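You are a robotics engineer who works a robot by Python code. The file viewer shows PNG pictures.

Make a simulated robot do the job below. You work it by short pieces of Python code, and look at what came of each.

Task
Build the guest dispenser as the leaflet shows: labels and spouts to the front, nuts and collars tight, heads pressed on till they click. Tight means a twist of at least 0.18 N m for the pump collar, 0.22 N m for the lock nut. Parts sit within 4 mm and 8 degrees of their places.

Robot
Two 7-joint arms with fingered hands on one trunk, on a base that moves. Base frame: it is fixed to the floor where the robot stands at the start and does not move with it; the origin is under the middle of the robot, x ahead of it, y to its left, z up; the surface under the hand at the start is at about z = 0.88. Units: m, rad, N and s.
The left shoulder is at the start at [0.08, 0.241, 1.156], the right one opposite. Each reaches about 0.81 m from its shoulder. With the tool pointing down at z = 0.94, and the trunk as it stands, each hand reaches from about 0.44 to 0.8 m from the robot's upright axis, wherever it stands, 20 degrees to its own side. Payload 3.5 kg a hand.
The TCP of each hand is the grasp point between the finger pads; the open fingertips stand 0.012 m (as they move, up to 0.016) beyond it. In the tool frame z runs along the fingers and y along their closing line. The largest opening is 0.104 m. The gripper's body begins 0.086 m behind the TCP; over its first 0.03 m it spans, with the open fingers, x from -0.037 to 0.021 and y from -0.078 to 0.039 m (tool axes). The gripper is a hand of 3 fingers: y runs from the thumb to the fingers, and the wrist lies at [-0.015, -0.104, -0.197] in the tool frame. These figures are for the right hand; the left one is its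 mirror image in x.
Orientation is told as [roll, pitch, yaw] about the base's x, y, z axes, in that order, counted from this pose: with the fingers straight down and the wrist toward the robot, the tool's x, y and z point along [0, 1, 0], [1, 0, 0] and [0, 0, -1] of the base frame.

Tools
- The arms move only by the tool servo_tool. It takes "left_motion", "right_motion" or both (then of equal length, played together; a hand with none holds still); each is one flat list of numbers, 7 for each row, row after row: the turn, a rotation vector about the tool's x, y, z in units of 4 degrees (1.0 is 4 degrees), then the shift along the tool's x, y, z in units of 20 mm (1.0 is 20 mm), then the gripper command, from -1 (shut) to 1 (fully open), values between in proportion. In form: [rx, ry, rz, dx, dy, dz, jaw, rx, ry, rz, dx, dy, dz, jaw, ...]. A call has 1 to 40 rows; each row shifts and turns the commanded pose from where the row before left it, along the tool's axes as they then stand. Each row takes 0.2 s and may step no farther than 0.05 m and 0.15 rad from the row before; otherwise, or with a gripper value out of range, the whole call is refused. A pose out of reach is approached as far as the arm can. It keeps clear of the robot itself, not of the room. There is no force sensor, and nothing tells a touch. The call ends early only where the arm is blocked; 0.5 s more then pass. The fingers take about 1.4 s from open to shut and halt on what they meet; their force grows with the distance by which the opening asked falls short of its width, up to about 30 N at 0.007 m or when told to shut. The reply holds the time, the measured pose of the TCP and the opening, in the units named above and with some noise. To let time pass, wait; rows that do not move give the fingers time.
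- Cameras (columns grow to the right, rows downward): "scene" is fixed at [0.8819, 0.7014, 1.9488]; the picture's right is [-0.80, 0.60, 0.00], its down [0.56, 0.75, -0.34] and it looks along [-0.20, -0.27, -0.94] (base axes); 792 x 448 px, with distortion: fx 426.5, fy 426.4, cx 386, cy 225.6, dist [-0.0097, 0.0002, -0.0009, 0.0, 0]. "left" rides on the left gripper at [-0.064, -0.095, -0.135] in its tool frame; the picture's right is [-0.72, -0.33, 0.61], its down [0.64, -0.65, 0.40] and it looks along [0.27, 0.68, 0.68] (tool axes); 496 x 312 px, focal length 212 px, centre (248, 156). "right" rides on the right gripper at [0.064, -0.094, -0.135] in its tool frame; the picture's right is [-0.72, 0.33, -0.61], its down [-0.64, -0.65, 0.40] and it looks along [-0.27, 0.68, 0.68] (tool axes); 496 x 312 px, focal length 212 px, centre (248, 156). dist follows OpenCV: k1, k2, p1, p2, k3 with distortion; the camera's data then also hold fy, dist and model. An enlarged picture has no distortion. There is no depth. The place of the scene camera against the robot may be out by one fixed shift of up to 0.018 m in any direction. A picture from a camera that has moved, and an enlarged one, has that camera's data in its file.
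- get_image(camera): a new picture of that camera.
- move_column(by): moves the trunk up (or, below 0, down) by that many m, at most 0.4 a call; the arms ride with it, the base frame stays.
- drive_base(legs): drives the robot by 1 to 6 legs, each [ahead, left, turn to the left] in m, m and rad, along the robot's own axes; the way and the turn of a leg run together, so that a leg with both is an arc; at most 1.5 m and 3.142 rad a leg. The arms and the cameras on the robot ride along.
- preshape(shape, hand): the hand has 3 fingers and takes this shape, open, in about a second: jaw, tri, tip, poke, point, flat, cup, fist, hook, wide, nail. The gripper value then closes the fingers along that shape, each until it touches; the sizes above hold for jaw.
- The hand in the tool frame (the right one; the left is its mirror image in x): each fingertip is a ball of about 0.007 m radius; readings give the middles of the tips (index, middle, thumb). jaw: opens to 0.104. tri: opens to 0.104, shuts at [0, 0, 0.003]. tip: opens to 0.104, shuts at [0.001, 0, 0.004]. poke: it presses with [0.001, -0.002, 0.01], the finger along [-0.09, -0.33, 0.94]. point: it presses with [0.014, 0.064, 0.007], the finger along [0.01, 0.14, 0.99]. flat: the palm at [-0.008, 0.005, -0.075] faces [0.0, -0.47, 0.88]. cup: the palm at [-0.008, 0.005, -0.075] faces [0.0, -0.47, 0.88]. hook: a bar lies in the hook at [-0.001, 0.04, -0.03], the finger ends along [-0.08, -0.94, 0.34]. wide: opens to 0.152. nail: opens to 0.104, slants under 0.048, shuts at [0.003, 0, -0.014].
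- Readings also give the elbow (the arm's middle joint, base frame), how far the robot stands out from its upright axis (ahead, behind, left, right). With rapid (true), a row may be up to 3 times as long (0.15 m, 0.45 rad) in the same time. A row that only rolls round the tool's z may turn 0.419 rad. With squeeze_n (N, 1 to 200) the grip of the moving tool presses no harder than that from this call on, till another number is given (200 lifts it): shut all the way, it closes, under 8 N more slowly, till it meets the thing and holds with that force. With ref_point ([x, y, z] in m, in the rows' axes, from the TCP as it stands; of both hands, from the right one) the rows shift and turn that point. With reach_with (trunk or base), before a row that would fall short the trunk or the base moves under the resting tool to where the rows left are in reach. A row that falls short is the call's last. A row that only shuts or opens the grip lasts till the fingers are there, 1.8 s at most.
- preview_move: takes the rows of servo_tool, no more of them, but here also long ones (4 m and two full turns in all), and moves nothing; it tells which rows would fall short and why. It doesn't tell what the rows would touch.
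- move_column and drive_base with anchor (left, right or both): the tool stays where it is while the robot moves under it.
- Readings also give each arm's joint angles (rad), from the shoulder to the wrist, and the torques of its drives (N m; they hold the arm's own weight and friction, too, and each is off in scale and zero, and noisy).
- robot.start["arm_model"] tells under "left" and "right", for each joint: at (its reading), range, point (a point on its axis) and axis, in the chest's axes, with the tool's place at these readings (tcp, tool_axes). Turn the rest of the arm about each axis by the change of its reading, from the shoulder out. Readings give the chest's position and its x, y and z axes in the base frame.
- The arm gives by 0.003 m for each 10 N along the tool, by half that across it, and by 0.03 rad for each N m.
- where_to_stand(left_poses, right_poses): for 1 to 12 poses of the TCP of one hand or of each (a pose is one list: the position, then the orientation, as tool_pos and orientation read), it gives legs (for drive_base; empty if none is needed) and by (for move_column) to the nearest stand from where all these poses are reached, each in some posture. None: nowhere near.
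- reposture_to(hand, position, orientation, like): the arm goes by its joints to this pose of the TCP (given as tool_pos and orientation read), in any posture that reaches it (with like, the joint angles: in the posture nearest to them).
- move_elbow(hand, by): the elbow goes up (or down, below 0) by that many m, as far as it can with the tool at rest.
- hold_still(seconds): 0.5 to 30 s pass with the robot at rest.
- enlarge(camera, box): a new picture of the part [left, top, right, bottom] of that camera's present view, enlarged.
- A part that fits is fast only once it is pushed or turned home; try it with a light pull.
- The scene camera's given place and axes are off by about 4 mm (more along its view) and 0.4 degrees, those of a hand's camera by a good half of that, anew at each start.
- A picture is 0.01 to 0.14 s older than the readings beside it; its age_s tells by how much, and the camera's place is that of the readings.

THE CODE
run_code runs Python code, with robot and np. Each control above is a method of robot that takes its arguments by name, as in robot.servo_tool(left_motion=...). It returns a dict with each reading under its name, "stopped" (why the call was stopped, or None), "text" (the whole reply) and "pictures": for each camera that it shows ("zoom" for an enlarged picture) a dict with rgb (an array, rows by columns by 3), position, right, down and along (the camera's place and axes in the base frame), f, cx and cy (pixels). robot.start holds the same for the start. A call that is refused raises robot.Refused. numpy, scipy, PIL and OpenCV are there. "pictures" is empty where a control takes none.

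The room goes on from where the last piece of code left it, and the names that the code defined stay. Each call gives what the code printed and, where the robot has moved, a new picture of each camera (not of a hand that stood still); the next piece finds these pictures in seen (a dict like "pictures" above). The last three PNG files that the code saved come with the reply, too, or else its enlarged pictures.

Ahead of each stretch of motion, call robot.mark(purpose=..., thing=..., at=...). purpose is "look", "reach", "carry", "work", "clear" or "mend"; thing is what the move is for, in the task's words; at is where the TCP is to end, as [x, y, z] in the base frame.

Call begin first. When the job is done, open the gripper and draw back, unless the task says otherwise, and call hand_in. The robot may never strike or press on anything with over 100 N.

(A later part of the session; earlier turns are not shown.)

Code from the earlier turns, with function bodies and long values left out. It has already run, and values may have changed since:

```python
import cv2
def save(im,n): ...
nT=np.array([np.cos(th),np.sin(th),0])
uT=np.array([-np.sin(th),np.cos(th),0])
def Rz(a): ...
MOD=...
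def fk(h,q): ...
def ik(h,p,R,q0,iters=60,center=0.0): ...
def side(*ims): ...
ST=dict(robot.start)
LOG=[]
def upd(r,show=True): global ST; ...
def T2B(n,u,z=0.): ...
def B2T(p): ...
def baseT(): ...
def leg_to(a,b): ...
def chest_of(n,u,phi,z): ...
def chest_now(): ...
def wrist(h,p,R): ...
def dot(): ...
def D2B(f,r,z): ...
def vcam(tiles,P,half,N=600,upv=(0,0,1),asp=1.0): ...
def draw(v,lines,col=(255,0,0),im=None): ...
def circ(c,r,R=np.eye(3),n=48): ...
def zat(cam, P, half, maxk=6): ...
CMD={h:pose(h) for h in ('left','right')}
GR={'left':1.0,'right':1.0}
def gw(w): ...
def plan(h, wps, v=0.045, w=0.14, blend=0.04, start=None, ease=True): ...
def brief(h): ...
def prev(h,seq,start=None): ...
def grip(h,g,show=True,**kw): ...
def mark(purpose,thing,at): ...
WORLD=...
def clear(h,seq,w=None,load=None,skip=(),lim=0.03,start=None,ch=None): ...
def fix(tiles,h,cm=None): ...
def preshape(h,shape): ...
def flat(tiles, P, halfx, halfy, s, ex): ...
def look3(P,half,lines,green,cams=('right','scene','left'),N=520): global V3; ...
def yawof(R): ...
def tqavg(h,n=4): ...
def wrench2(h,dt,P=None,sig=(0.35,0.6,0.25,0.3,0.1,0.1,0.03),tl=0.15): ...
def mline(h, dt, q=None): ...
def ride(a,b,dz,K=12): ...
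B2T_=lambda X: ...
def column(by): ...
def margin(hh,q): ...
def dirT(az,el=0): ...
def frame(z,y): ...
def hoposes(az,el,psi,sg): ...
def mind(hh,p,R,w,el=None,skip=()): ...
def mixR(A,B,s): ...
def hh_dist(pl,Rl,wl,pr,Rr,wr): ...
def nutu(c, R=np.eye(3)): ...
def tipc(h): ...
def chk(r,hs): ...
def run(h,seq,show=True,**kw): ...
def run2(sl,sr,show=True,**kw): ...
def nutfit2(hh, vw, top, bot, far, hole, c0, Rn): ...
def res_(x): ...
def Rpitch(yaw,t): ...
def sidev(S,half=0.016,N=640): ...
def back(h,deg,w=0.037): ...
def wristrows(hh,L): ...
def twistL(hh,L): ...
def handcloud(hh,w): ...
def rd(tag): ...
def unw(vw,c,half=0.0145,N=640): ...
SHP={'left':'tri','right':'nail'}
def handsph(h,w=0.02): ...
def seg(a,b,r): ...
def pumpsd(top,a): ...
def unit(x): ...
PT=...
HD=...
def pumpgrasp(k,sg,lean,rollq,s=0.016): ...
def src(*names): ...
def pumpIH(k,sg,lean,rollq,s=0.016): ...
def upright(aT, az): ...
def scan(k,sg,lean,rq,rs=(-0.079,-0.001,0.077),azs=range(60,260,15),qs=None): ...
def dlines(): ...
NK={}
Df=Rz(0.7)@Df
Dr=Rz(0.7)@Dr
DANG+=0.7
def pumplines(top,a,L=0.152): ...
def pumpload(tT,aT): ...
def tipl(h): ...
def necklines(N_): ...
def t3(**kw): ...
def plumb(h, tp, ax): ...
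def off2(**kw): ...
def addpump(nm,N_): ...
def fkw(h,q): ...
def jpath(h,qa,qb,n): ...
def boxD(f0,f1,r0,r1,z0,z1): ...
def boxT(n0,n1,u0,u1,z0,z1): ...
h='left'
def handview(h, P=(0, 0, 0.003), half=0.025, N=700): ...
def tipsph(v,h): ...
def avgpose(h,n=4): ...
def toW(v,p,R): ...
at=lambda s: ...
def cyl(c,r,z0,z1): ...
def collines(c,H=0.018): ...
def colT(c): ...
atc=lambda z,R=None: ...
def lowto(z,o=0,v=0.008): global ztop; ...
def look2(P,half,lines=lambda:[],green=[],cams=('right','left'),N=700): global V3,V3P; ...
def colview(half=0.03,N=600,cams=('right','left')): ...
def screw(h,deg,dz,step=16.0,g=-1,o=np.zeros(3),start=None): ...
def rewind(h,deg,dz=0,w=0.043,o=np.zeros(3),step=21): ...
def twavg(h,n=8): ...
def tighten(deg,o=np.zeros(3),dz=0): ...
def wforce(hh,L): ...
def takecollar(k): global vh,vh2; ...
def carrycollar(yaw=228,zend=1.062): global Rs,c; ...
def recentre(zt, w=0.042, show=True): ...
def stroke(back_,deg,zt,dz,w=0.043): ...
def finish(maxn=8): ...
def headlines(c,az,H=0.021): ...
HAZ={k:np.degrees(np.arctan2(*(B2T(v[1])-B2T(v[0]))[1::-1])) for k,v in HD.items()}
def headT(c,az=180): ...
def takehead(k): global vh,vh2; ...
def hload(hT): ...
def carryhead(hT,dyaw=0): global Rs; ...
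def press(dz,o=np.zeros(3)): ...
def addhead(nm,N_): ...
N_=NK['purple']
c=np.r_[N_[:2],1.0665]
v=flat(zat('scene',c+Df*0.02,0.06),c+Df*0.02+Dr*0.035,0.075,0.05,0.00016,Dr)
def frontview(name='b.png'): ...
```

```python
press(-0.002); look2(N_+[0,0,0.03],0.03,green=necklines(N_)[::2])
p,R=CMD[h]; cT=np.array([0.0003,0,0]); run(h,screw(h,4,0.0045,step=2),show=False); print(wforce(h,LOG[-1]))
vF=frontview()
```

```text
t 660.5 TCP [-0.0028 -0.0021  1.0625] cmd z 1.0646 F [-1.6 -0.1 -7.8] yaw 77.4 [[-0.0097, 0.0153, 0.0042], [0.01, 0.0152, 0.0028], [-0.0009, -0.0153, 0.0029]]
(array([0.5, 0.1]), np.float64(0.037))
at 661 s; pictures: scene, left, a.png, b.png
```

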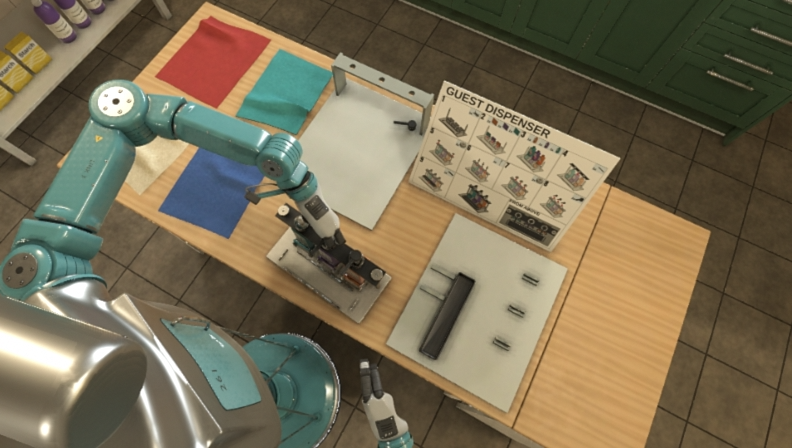

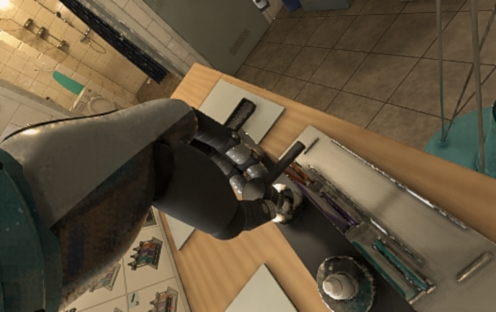

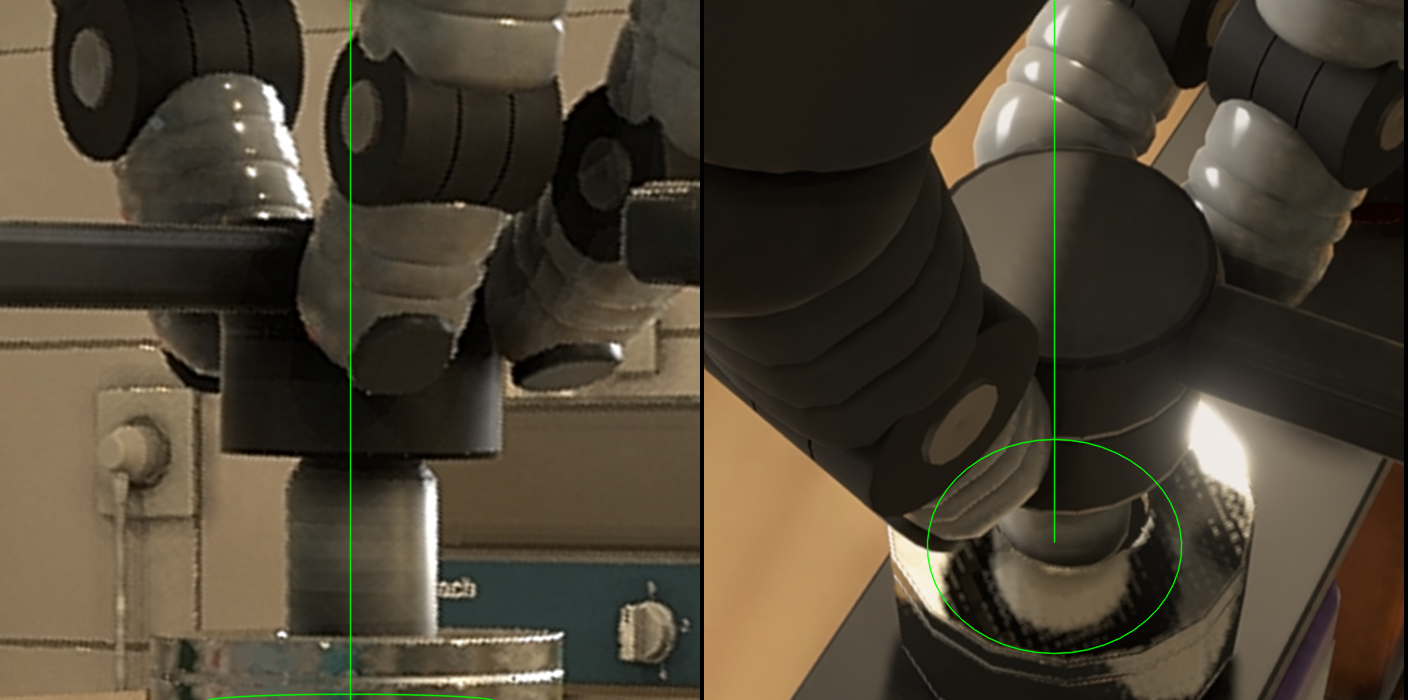

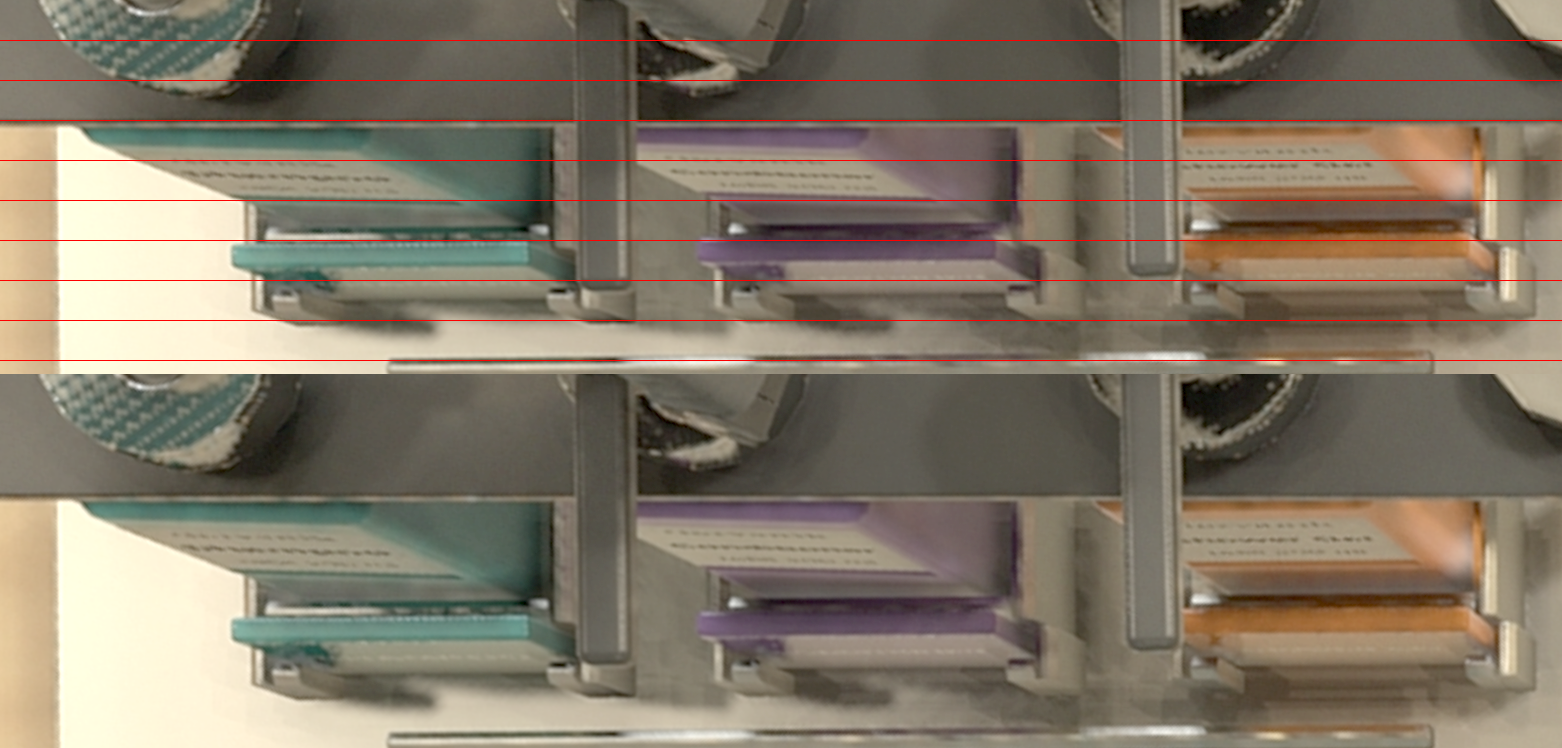

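```python
addhead('purple',NK['purple'])
P=T2B(0.44,-0.02,0.93); tl=zat('scene',P,0.09)
def Tbox(n0,n1,u0,u1,z): return np.array([T2B(*x,z) for x in ((n0,u0),(n1,u0),(n1,u1),(n0,u1),(n0,u0))])
v=vcam(tl,P,0.10,800,upv=-nT)
# probe the stored obstacle boxes
def extent(f,c):
    g=np.array(np.meshgrid(np.arange(0.33,0.70,0.002),np.arange(-0.30,0.2,0.002),np.arange(0.89,1.2,0.004))).reshape(3,-1).T; B=g[:,:1]*nT+g[:,1:2]*uT+g[:,2:]*[0,0,1]; m=f(B)<=0.001
    return g[m].min(0).round(3),g[m].max(0).round(3)
for k_ in ('rack','rackleg','rackleg2','leaflet'): print(k_,extent(WORLD[k_],None))
save(draw(v,headlines(HD[3][0],HAZ[3])+[Tbox(0.40,0.4435,-0.25,0.04,1.023),Tbox(0.40,0.4435,0.026,0.04,0.89)]),'a.png')
b=baseT(); print(b)
for z in (1.29,1.22,1.16,1.10,1.05):
    ch=chest_of(*b,z); print(z,B2T(ch[0]+ch[1]@MOD['left']['pt'][1]).round(3),B2T(ch[0]+ch[1]@MOD['right']['pt'][1]).round(3))
print([ (L['time_s'],L['chest position'][2]) for L in LOG[::25]]); print({k:v for k,v in ST.items() if 'stand' in k or 'out' in k})
```

```text
rack (array([ 0.4  , -0.246,  1.014]), array([0.444, 0.04 , 1.022]))
rackleg (array([0.4  , 0.026, 0.89 ]), array([0.444, 0.04 , 1.022]))
rackleg2 (array([ 0.396, -0.248,  0.89 ]), array([ 0.448, -0.238,  1.022]))
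leaflet (array([0.442, 0.06 , 0.89 ]), array([0.6  , 0.198, 1.162]))
(np.float64(1.3270397819639028), np.float64(-0.06979904788173831), np.float64(-199.08024017636185))
1.29 [ 1.207 -0.283  1.289] [1.365 0.172 1.289]
1.22 [ 1.189 -0.276  1.218] [1.346 0.178 1.218]
1.16 [ 1.173 -0.271  1.157] [1.33  0.184 1.157]
1.1 [ 1.157 -0.265  1.096] [1.314 0.189 1.096]
1.05 [ 1.144 -0.261  1.045] [1.301 0.194 1.045]
[(1.8, 1.2584), (78.0, 1.2573), (135.1, 1.2593), (180.0, 1.2602), (234.8, 1.2605), (264.3, 1.2591), (295.1, 1.3106), (342.6, 1.2953), (381.5, 1.293), (425.8, 1.2916), (476.0, 1.2922), (524.1, 1.2914), (579.2, 1.2915), (631.5, 1.2891)]
{"left joints allow a turn about the tool's z of": [2.618, -3.142], 'stands out': [0.509, 0.24, 0.474, 0.446]}
at 661 s; pictures: a.png
```

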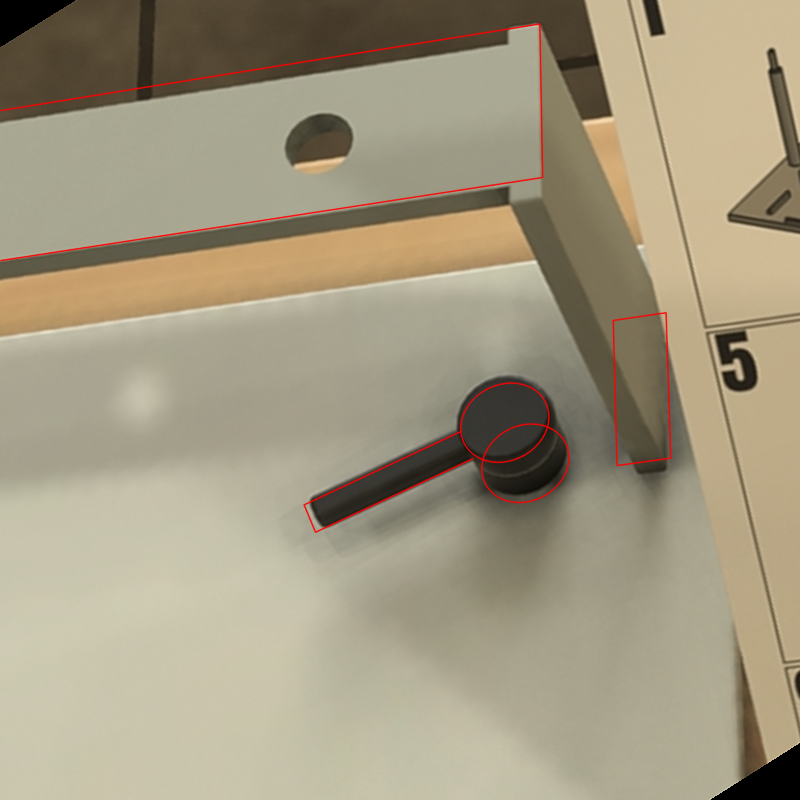

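```python
WORLD['matL']=boxT(0.385,0.771,-0.26,0.055,0.88,0.890); WORLD['table']=boxT(0.2,1.025,-1.0,1.0,0.8,0.882)
H3c=HD[3][0]+T2B(-0.001,0.0005,0); az3=-70.0
WORLD['H3']=cyl(H3c,0.0123,0.89,0.911)
PT[5]=(H3c+dirT(az3)*0.054-[0,0,0.0045],H3c-[0,0,0.0045])
SHP[h]='tip'
for lean in (35,45,55):
    for rq in (0,8,14):
        for s in (0.022,0.03):
            pg,Rg,tT3,aT3=pumpIH(5,-1,lean,rq,s=s); wr=wrist(h,pg,Rg)
            ds=[np.linalg.norm(wr-(lambda ch:ch[0]+ch[1]@MOD[h]['pt'][1])(chest_of(*st))).round(3) for st in ((1.327,-0.07,127,1.29),(1.31,-0.08,120,1.29),(1.31,-0.08,112,1.29),(1.327,-0.07,160.9,1.08))]
            S=handsph(h,0.022); P=pg+S[:,:3]@Rg.T; d={k_:int((WORLD[k_](P)-S[:,3]).min()*1000) for k_ in ('rack','rackleg','matL','H3','leaflet')}
            print(lean,rq,s,round(yawof(Rg)),B2T(wr).round(3),ds,d)
SHP[h]='tri'; dot()
```

```text
35 0 0.022 200 [ 0.59  -0.112  1.061] [np.float64(0.57), np.float64(0.542), np.float64(0.532), np.float64(0.581)] {'rack': 7, 'rackleg': 45, 'matL': 8, 'H3': 16, 'leaflet': 68}
35 0 0.03 200 [ 0.588 -0.105  1.061] [np.float64(0.574), np.float64(0.545), np.float64(0.535), np.float64(0.586)] {'rack': 6, 'rackleg': 37, 'matL': 8, 'H3': 9, 'leaflet': 60}
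35 8 0.022 200 [ 0.61  -0.105  1.045] [np.float64(0.56), np.float64(0.533), np.float64(0.522), np.float64(0.565)] {'rack': 12, 'rackleg': 45, 'matL': 5, 'H3': 16, 'leaflet': 66}
35 8 0.03 200 [ 0.607 -0.098  1.045] [np.float64(0.564), np.float64(0.536), np.float64(0.525), np.float64(0.57)] {'rack': 10, 'rackleg': 37, 'matL': 5, 'H3': 9, 'leaflet': 59}
35 14 0.022 200 [ 0.623 -0.1    1.031] [np.float64(0.556), np.float64(0.528), np.float64(0.518), np.float64(0.555)] {'rack': 16, 'rackleg': 45, 'matL': 4, 'H3': 16, 'leaflet': 65}
35 14 0.03 200 [ 0.62  -0.093  1.031] [np.float64(0.559), np.float64(0.532), np.float64(0.52), np.float64(0.56)] {'rack': 15, 'rackleg': 37, 'matL': 4, 'H3': 9, 'leaflet': 58}
45 0 0.022 200 [ 0.599 -0.136  1.037] [np.float64(0.571), np.float64(0.544), np.float64(0.535), np.float64(0.568)] {'rack': 20, 'rackleg': 45, 'matL': 8, 'H3': 16, 'leaflet': 92}
45 0 0.03 200 [ 0.596 -0.128  1.037] [np.float64(0.574), np.float64(0.547), np.float64(0.537), np.float64(0.573)] {'rack': 19, 'rackleg': 37, 'matL': 8, 'H3': 9, 'leaflet': 84}
45 8 0.022 200 [ 0.615 -0.13   1.021] [np.float64(0.564), np.float64(0.538), np.float64(0.529), np.float64(0.556)] {'rack': 23, 'rackleg': 44, 'matL': 5, 'H3': 16, 'leaflet': 90}
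45 8 0.03 200 [ 0.612 -0.122  1.021] [np.float64(0.567), np.float64(0.541), np.float64(0.531), np.float64(0.56)] {'rack': 22, 'rackleg': 37, 'matL': 5, 'H3': 9, 'leaflet': 82}
45 14 0.022 200 [ 0.626 -0.126  1.008] [np.float64(0.562), np.float64(0.536), np.float64(0.527), np.float64(0.548)] {'rack': 25, 'rackleg': 44, 'matL': 3, 'H3': 16, 'leaflet': 88}
45 14 0.03 200 [ 0.623 -0.118  1.008] [np.float64(0.565), np.float64(0.539), np.float64(0.529), np.float64(0.552)] {'rack': 24, 'rackleg': 36, 'matL': 3, 'H3': 9, 'leaflet': 80}
55 0 0.022 200 [ 0.606 -0.155  1.008] [np.float64(0.576), np.float64(0.551), np.float64(0.544), np.float64(0.56)] {'rack': 35, 'rackleg': 44, 'matL': 8, 'H3': 16, 'leaflet': 112}
55 0 0.03 200 [ 0.603 -0.147  1.008] [np.float64(0.579), np.float64(0.554), np.float64(0.546), np.float64(0.565)] {'rack': 34, 'rackleg': 36, 'matL': 8, 'H3': 9, 'leaflet': 107}
55 8 0.022 200 [ 0.618 -0.15   0.993] [np.float64(0.574), np.float64(0.549), np.float64(0.541), np.float64(0.551)] {'rack': 35, 'rackleg': 44, 'matL': 5, 'H3': 16, 'leaflet': 111}
55 8 0.03 200 [ 0.615 -0.143  0.993] [np.float64(0.577), np.float64(0.551), np.float64(0.543), np.float64(0.556)] {'rack': 34, 'rackleg': 36, 'matL': 5, 'H3': 9, 'leaflet': 104}
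55 14 0.022 200 [ 0.626 -0.147  0.98 ] [np.float64(0.574), np.float64(0.549), np.float64(0.542), np.float64(0.546)] {'rack': 35, 'rackleg': 44, 'matL': 3, 'H3': 16, 'leaflet': 109}
55 14 0.03 200 [ 0.623 -0.14   0.98 ] [np.float64(0.577), np.float64(0.552), np.float64(0.544), np.float64(0.551)] {'rack': 34, 'rackleg': 36, 'matL': 3, 'H3': 9, 'leaflet': 101}
at 661 s; pictures: dot.png
```

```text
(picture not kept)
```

```python
pg,Rg,tT3,aT3=pumpIH(5,-1,45,3,s=0.028)
hovA=pg+nT*0.15+[0,0,0.06]-uT*0.03
p,R=CMD[h]; mark('clear','head',p+[0,0,0.04]); grip(h,gw(0.036),show=False,squeeze_n=10)
CMD[h]=avgpose(h); p,R=CMD[h]
seqA=plan(h,[(p+[0,0,0.04],R,gw(0.038)),(T2B(0.71,-0.05,1.08),mixR(R,Rg,0.6),gw(0.05)),(hovA,Rg,gw(0.06))],blend=0.04,w=0.148)
clear(h,seqA,lim=0.05); r=prev(h,seqA)
G_=tuple(baseT()); K_=(1.31,-0.08,120.0); print(leg_to(G_,K_)); 
ride(G_,(K_[0],K_[1],K_[2]-360),0)
if 'every row is in reach' in r['text']:
    mark('reach','head',pg); run(h,seqA); preshape(h,'tip'); SHP[h]='tip'
```

```text
clear: {'bar': (42, 1, 'z0.00'), 'teal': (47, 1, 'z0.00'), 'purple': (31, 1, 'z0.00'), 'orange': (48, 1, 'z0.00'), 'pump_orange': (34, 1, 'z-0.01'), 'pump_purple': (13, 1, 'z0.00'), 'pump_teal': (37, 1, 'z-0.01'), 'col_teal': (39, 1, 'z0.00'), 'col_purple': (24, 1, 'z0.00'), 'col_orange': (40, 1, 'z0.00'), 'head_orange': (22, 1, 'z-0.01'), 'head_purple': (4, 1, 'z0.00')} wrist dist 0.42..0.51 rows 19
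19 rows: every row is in reach
left fingertips at the last pose, as now bent (base frame): [[0.541, 0.189, 0.971], [0.55, 0.179, 0.958], [0.582, 0.219, 0.963]]
[0.006789995333119562, 0.019118327552082117, -0.7141845380477804]
{('left', 'postR'): (np.float64(0.017), np.float64(0.36)), ('left', 'bar'): (np.float64(0.04), np.float64(0.36)), ('left', 'nutR'): (np.float64(0.022), np.float64(0.36)), ('left', 'teal'): (np.float64(0.046), np.float64(0.0)), ('left', 'purple'): (np.float64(0.027), np.float64(0.09)), ('left', 'orange'): (np.float64(0.026), np.float64(0.18)), ('left', 'righthand'): (np.float64(0.022), np.float64(1.0)), ('left', 'pump_orange'): (np.float64(-0.004), np.float64(0.18)), ('left', 'pump_purple'): (np.float64(-0.002), np.float64(0.09)), ('left', 'pump_teal'): (np.float64(0.036), np.float64(0.0)), ('left', 'col_teal'): (np.float64(0.038), np.float64(0.0)), ('left', 'col_purple'): (np.float64(0.021), np.float64(0.0)), ('left', 'col_orange'): (np.float64(0.02), np.float64(0.18)), ('left', 'head_orange'): (np.float64(-0.015), np.float64(0.18)), ('left', 'head_purple'): (np.float64(-0.013), np.float64(0.09)), ('right', 'righthand'): (np.float64(-0.107), np.float64(0.0))}
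t 667.0 left T [ 0.596  -0.0525  0.9661] D [-0.2747 -0.0931  0.9661] oriT [ -45.   -3. -160.] w 0.059 | err mm [-1.9  2.1 -1.8] deg [-0.   -0.03 -0.  ] 
   q [1.079, 0.618, -1.288, 1.216, 0.305, -0.599, 2.051] tq [12.7, 3.93, 7.24, 1.43, -0.6, 0.26, 0.03] el [ 0.94 -0.35  1.16] chest z 1.2912 stopped: None
tip [[0.0008, 0.0588, 0.0021], [0.0088, -0.0038, -0.0458], [0.0002, -0.0592, 0.0022]] 0.0993
at 668 s; pictures: scene, left
```

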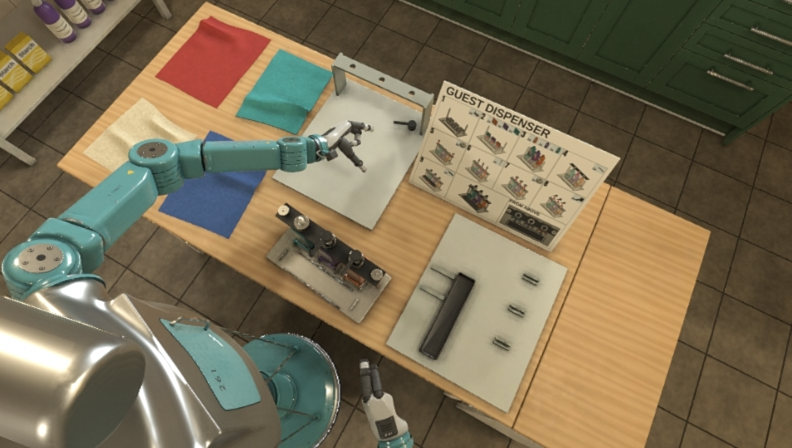

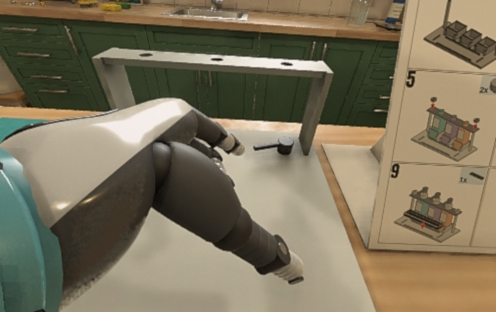

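```python
look3(H3c+dirT(az3)*0.018-[0,0,0.005],0.045,lambda:headlines(H3c,az3),[],cams=('left','scene'),N=760)
def drive_a(legs,anchor):
    keep=CMD[anchor]; old=(T2B(*baseT()[:2]),baseT()[2]); r=upd(robot.drive_base(legs=legs,anchor=anchor),False); new=(T2B(*baseT()[:2]),baseT()[2]); Rr=Rz(new[1]-old[1])
    for hh in CMD: CMD[hh]=avgpose(hh)
    print('base',np.round(baseT(),3),r['stopped'],r['text'][:200]); return r
qn=np.array(ST['left_joint angles']); chK=chest_of(*K_,1.291)
for nm,pp in (('hover',CMD[h][0]),('grasp',pg)):
    q,e=ik(h,chK[1].T@(pp-chK[0]),chK[1].T@Rg,qn,iters=100); print(nm,q.round(2),round(e,4),B2T(chK[0]+chK[1]@fk(h,q)[2][3]).round(3))
```

```text
hover [ 1.62  1.79 -2.28  1.91 -0.16 -0.72  2.97] 0.0 [ 0.844 -0.352  1.271]
grasp [ 0.56  1.24 -1.07  0.94 -0.08 -0.22  2.86] 0.0 [ 0.805 -0.241  1.189]
at 668 s; pictures: a.png
```

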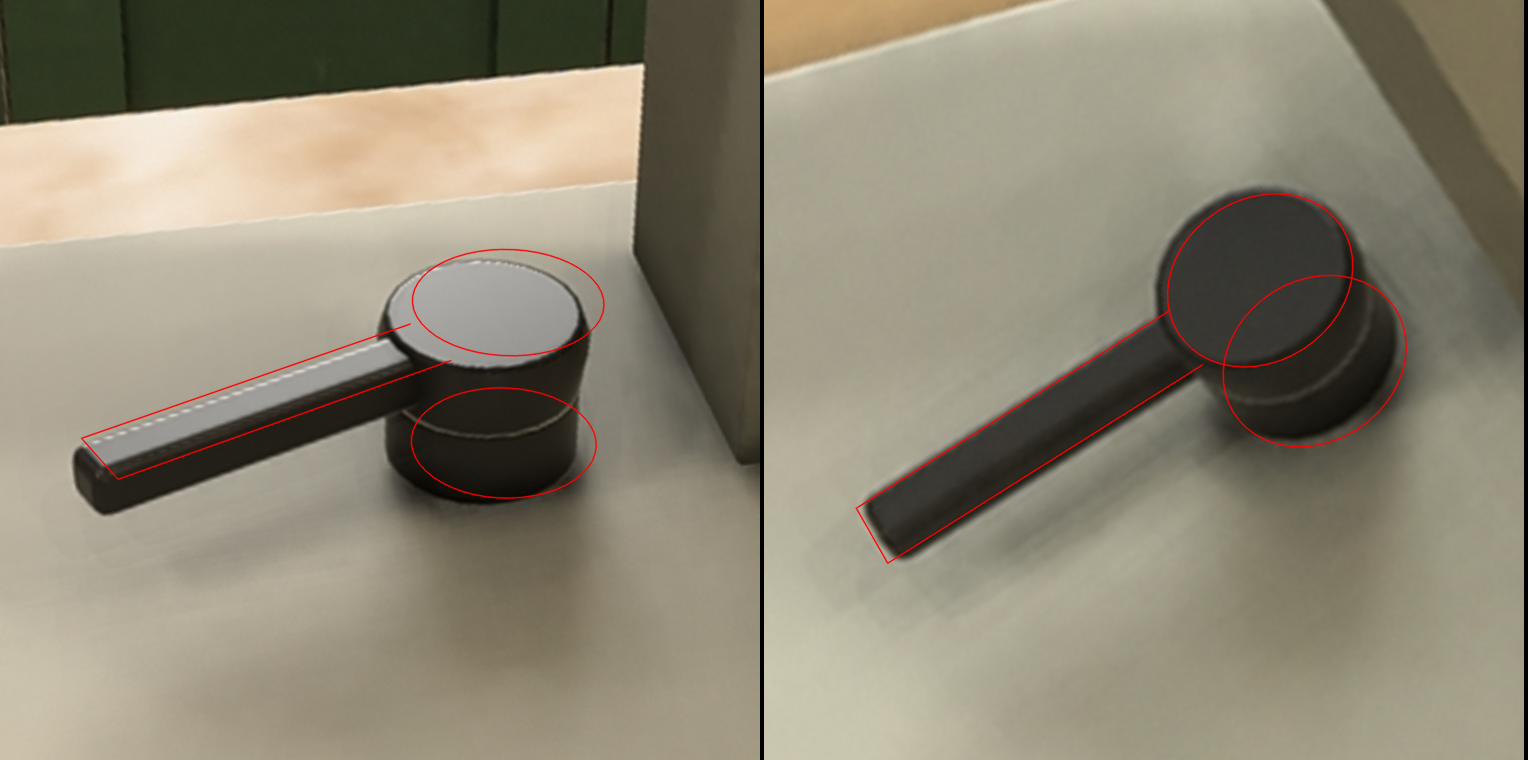

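```python
Pa=t3(left=(484,313),scene=(1256,277)); print(B2T(Pa),B2T(H3c))
r=drive_a([leg_to(G_,K_)],'left'); brief('left'); brief('right')
```

```text
[-0.4412 -0.0594  0.907 ] [0.4, 0.4]
[4.34708870e-01 7.78918744e-04 9.06967590e-01] [0.438  0.0025 0.911 ]
base [ 1.31100e+00 -7.80000e-02  1.29855e+02] None time_s: 673.1
left_tool_pos: [0.5627, 0.2028, 0.9657]
left_orientation: [-0.788, -0.052, -2.374]
left_grip_width: 0.1017
left_shape: tip
left_fingertips: [[0.0002, 0.0574, 0.0031], [0.0093, -0.0039, -
t 673.1 left T [ 0.5961 -0.0488  0.9657] D [-0.275  -0.0894  0.9657] oriT [ -45.1   -3.  -160.5] w 0.1017 | err mm [-1.1 -0.9  0.3] deg [-0.04  0.16  0.04] 
   q [0.524, 1.477, -1.089, 1.812, -0.051, -0.731, 2.836] tq [5.41, 15.24, 7.06, 0.06, -0.7, -0.15, 0.02] el [ 0.85 -0.37  1.25] chest z 1.2912 stopped: None
t 673.1 right T [1.2415 0.295  1.0823] D [0.3248 0.3289 1.0823] oriT [   0.3  -68.2 -166.4] w 0.0361 | err mm [-1.  -0.  -0.2] deg [-0.03  0.02  0.08] 
   q [-0.229, 0.234, 0.4, 2.075, 2.108, -1.29, -1.335] tq [2.78, 5.14, 1.14, 5.19, 0.57, 0.23, -0.01] el [1.57 0.11 1.01] chest z 1.2912 stopped: None
at 673 s; pictures: scene, right, left
```

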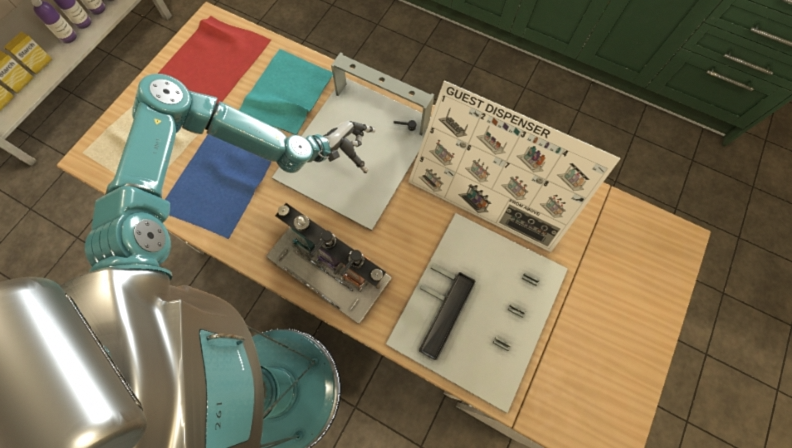

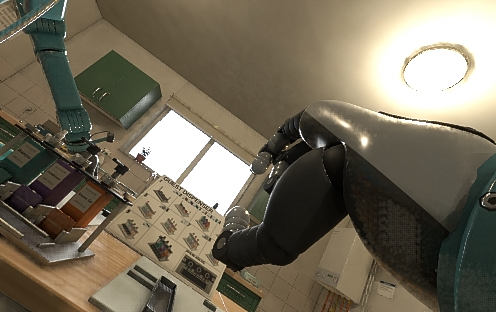

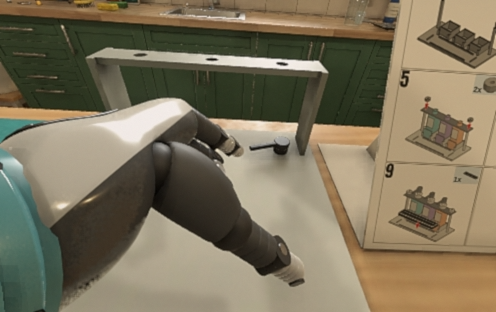

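```python
print([l for l in r['text'].split('\n') if not any(l.startswith(x) for x in ('left_','right_','chest','time'))])
print(B2T(chest_now()[0]+chest_now()[1]@MOD[h]['pt'][1]).round(3))
H3c=H3c+T2B(0,-0.0005,0); PT[5]=(H3c+dirT(az3)*0.054-[0,0,0.0045],H3c-[0,0,0.0045])
for lean,rq,s in ((45,3,0.028),(43,8,0.024),(40,10,0.022)):
    pg,Rg,tT3,aT3=pumpIH(5,-1,lean,rq,s=s); pre=pg-Rg[:,2]*0.03+[0,0,0.008]+nT*0.005
    seqA=plan(h,[(pre+nT*0.02+[0,0,0.01],Rg,gw(0.04)),(pre,Rg,gw(0.03),0.02)],blend=0.02)
    clear(h,seqA+[(pg,Rg,gw(0.024))],lim=0.03); prev(h,seqA+[(pg,Rg,0)])
dot()
```

```text
['trunk travel left (down, up): [-0.386, 0.368]', 'robot x, y, heading: [1.2252, 0.4729, 2.694]', 'stands out: [0.513, 0.24, 0.598, 0.446]', 'cut short: leg 1']
[ 1.098 -0.202  1.29 ]
clear: {'table': (15, 7, 'z0.00'), 'rack': (3, 6, 'z-0.09'), 'H3': (12, 7, 'z0.00'), 'matL': (7, 7, 'z0.00')} wrist dist 0.41..0.56 rows 7
7 rows: every row is in reach
left fingertips at the last pose, as now bent (base frame): [[0.375, 0.123, 0.909], [0.449, 0.137, 0.935], [0.459, 0.204, 0.903]]
clear: {'table': (14, 7, 'z0.00'), 'rack': (8, 6, 'z-0.07'), 'H3': (16, 7, 'z0.00'), 'matL': (6, 7, 'z0.00')} wrist dist 0.41..0.56 rows 7
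7 rows: every row is in reach
left fingertips at the last pose, as now bent (base frame): [[0.378, 0.121, 0.914], [0.453, 0.137, 0.936], [0.461, 0.201, 0.898]]
clear: {'table': (13, 7, 'z0.00'), 'rack': (7, 6, 'z-0.07'), 'H3': (17, 7, 'z0.00'), 'matL': (5, 7, 'z0.00')} wrist dist 0.41..0.55 rows 7
7 rows: every row is in reach
left fingertips at the last pose, as now bent (base frame): [[0.38, 0.119, 0.916], [0.454, 0.138, 0.937], [0.462, 0.199, 0.896]]
at 673 s; pictures: scene, dot.png
```

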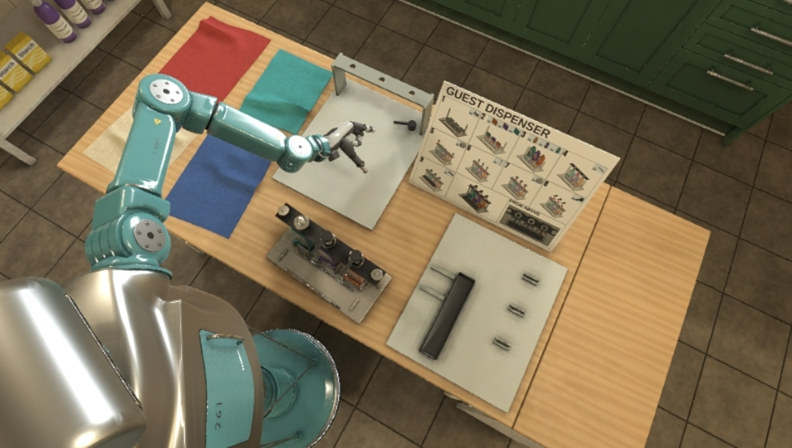

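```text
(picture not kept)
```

```python
pg,Rg,tT3,aT3=pumpIH(5,-1,46,6,s=0.027); pre=pg+dirT(az3)*0.022+[0,0,0.016]
seqA=plan(h,[(pre+nT*0.045+[0,0,0.01],Rg,gw(0.035),0.02),(pre,Rg,gw(0.026),0.015)],blend=0.02)
clear(h,seqA+[(pg,Rg,gw(0.024))],lim=0.03); r=prev(h,seqA+[(pg,Rg,0)])
if 'every row is in reach' in r['text']:
    run(h,seqA); CMD[h]=avgpose(h)
    v=vcam(fix(zat(h,H3c+dirT(az3)*0.018,0.045),h),H3c+dirT(az3)*0.018,0.045,760); vs=vcam(zat('scene',H3c+dirT(az3)*0.018,0.045),H3c+dirT(az3)*0.018,0.045,760,upv=-Df); V3={'left':v,'scene':vs}
    save(side(*[draw(x,headlines(H3c,az3),im=draw(x,tipl(h),(0,255,0))) for x in (v,vs)]),'a.png')
```

```text
clear: {'table': (14, 10, 'z0.00'), 'rack': (12, 9, 'z-0.09'), 'H3': (13, 10, 'z0.00'), 'matL': (6, 10, 'z0.00')} wrist dist 0.42..0.56 rows 10
10 rows: every row is in reach
left fingertips at the last pose, as now bent (base frame): [[0.376, 0.123, 0.912], [0.451, 0.137, 0.934], [0.459, 0.203, 0.9]]
t 675.3 left T [ 0.4553 -0.0474  0.9255] D [-0.415  -0.1048  0.9255] oriT [ -46.   -6. -160.] w 0.0274 | err mm [-0.6 -0.7  1.6] deg [ 0.03 -0.02 -0.01] 
   q [0.761, 1.091, -1.11, 0.935, 0.031, -0.253, 2.536] tq [9.01, 12.76, 5.82, -0.31, -0.11, -0.1, -0.03] el [ 0.83 -0.28  1.18] chest z 1.2912 stopped: None
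at 675 s; pictures: scene, left, a.png
```

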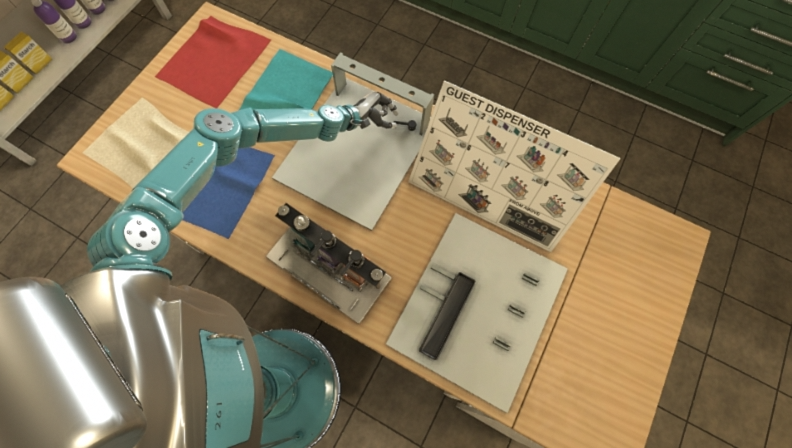

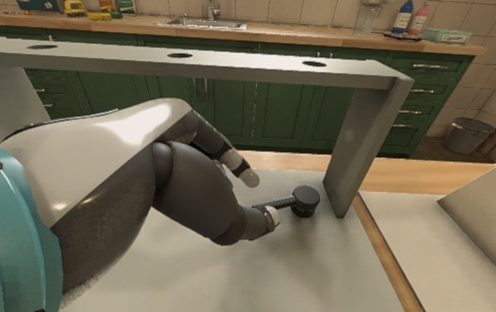

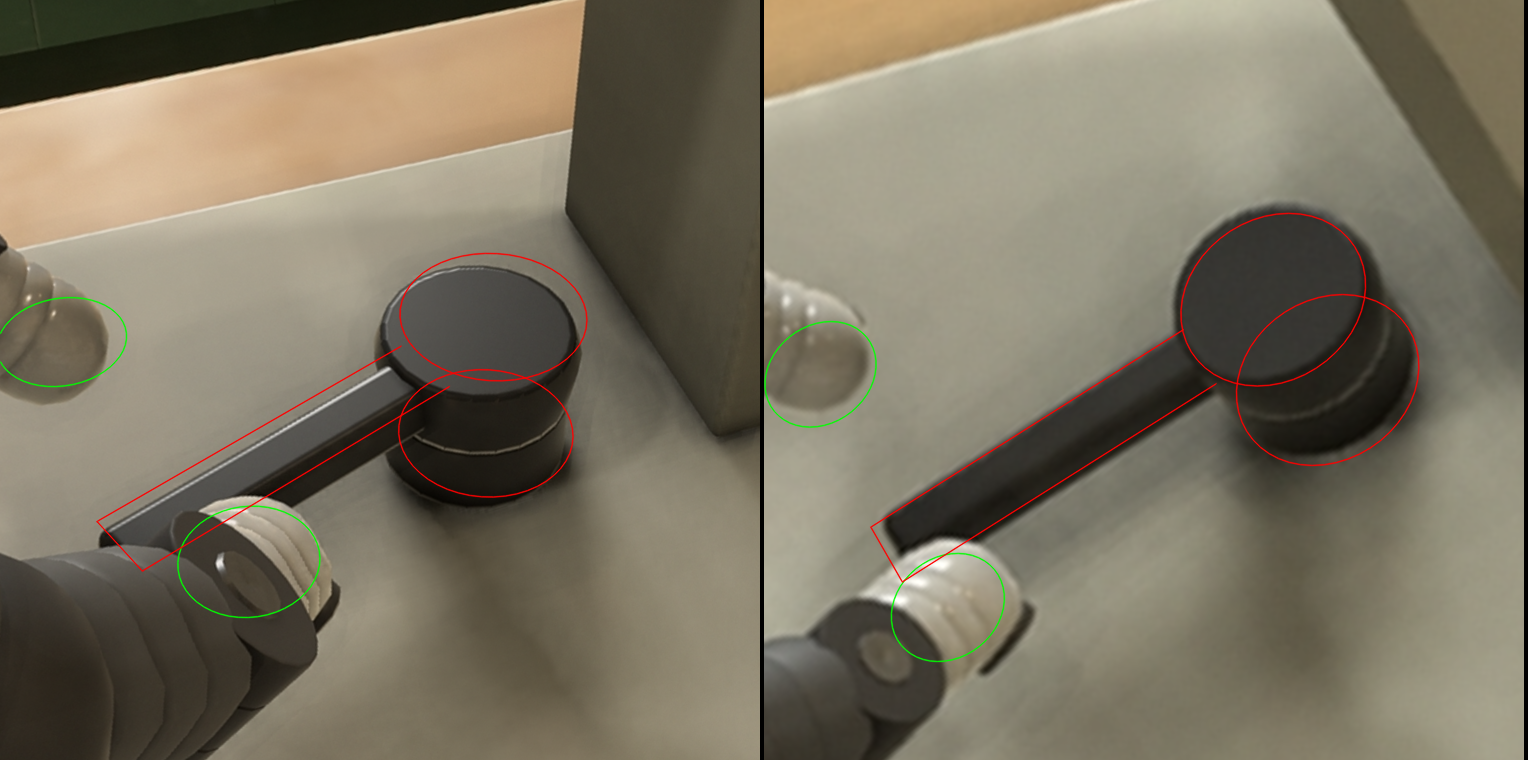

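```python
import inspect
dot()
```

```text
at 675 s; pictures: dot.png
```

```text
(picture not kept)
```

```python
print(B2T(pg).round(4),B2T(pre).round(4),B2T(CMD[h][0]).round(4),B2T(H3c).round(4),az3)
print(Rg.round(3)); print(PT[5])
print(ST['left_fingertips'],GR,SHP)
tips=[pg+Rg@np.array(t) for t in ST['left_fingertips']]
print([B2T(t).round(4) for t in tips])
look3(H3c+dirT(az3)*0.02+[0,0,0.0],0.05,lambda:headlines(H3c,az3)+tipl(h),[circ(t,0.007) for t in tips],cams=('left','scene'),N=760)
```

```text
[ 0.4483 -0.026   0.9079] [ 0.4559 -0.0467  0.9239] [ 0.4565 -0.0472  0.924 ] [0.438 0.002 0.911] -70.0
[[ 0.433 -0.709 -0.556]
 [-0.548 -0.697  0.462]
 [-0.715  0.105 -0.691]]
(array([0.43558275, 0.14494004, 0.9065    ]), array([0.39773365, 0.18345556, 0.9065    ]))
[[-0.0003, 0.0151, 0.003], [0.0086, -0.0037, -0.0472], [0.0, -0.0204, 0.002]] {'left': -0.5, 'right': -0.3076923076923077} {'left': 'tip', 'right': 'nail'}
[array([ 0.4332, -0.029 ,  0.9076]), array([ 0.4681, -0.0613,  0.9339]), array([ 0.4668, -0.0178,  0.9043])]
at 675 s; pictures: a.png
```

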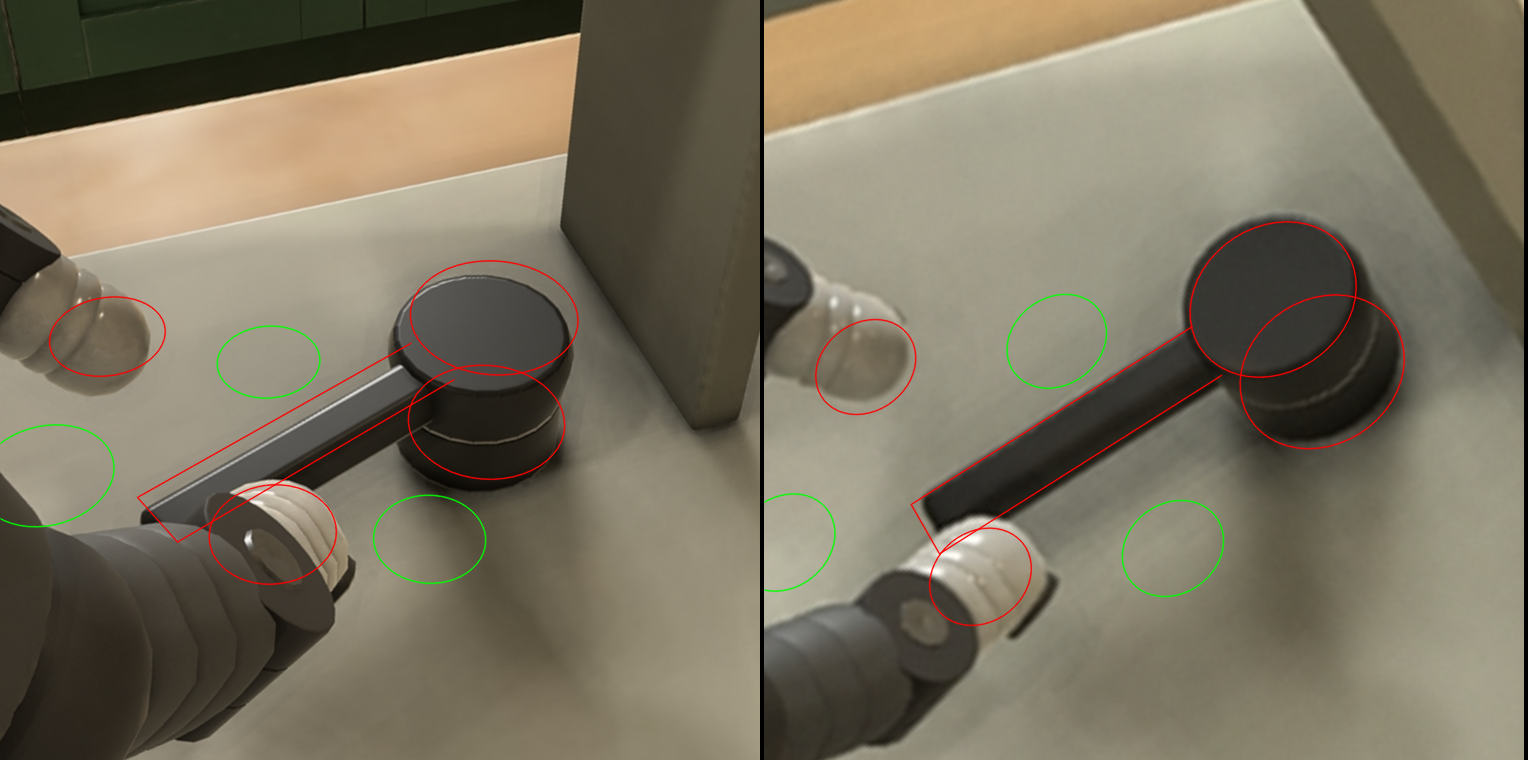

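```python
print(B2T(D2B(0,0,0.9)),{k:B2T(v).round(3) for k,v in NK.items()},list(WORLD))
P=t3(left=(478,331),scene=(1274,297)); print(B2T(P))
dot()
```

```text
[0.87980118 0.00715959 0.9       ] {'teal': array([ 0.869, -0.071,  1.024]), 'purple': array([0.879, 0.006, 1.024]), 'orange': array([0.888, 0.084, 1.024])} ['table', 'plate', 'wells', 'postR', 'postL', 'leaflet', 'rack', 'rackleg', 'rackleg2', 'tags', 'bar', 'tray', 'strip', 'nutR', 'nutL', 'H3', 'teal', 'purple', 'orange', 'righthand', 'pump_orange', 'pump_purple', 'matL', 'matR', 'pump_teal', 'col_teal', 'col_purple', 'col_orange', 'head_orange', 'head_purple']
[-0.4411 -0.0591  0.9057] [0.26, 0.26]
[0.43483026 0.00104991 0.90573104]
at 675 s; pictures: dot.png
```

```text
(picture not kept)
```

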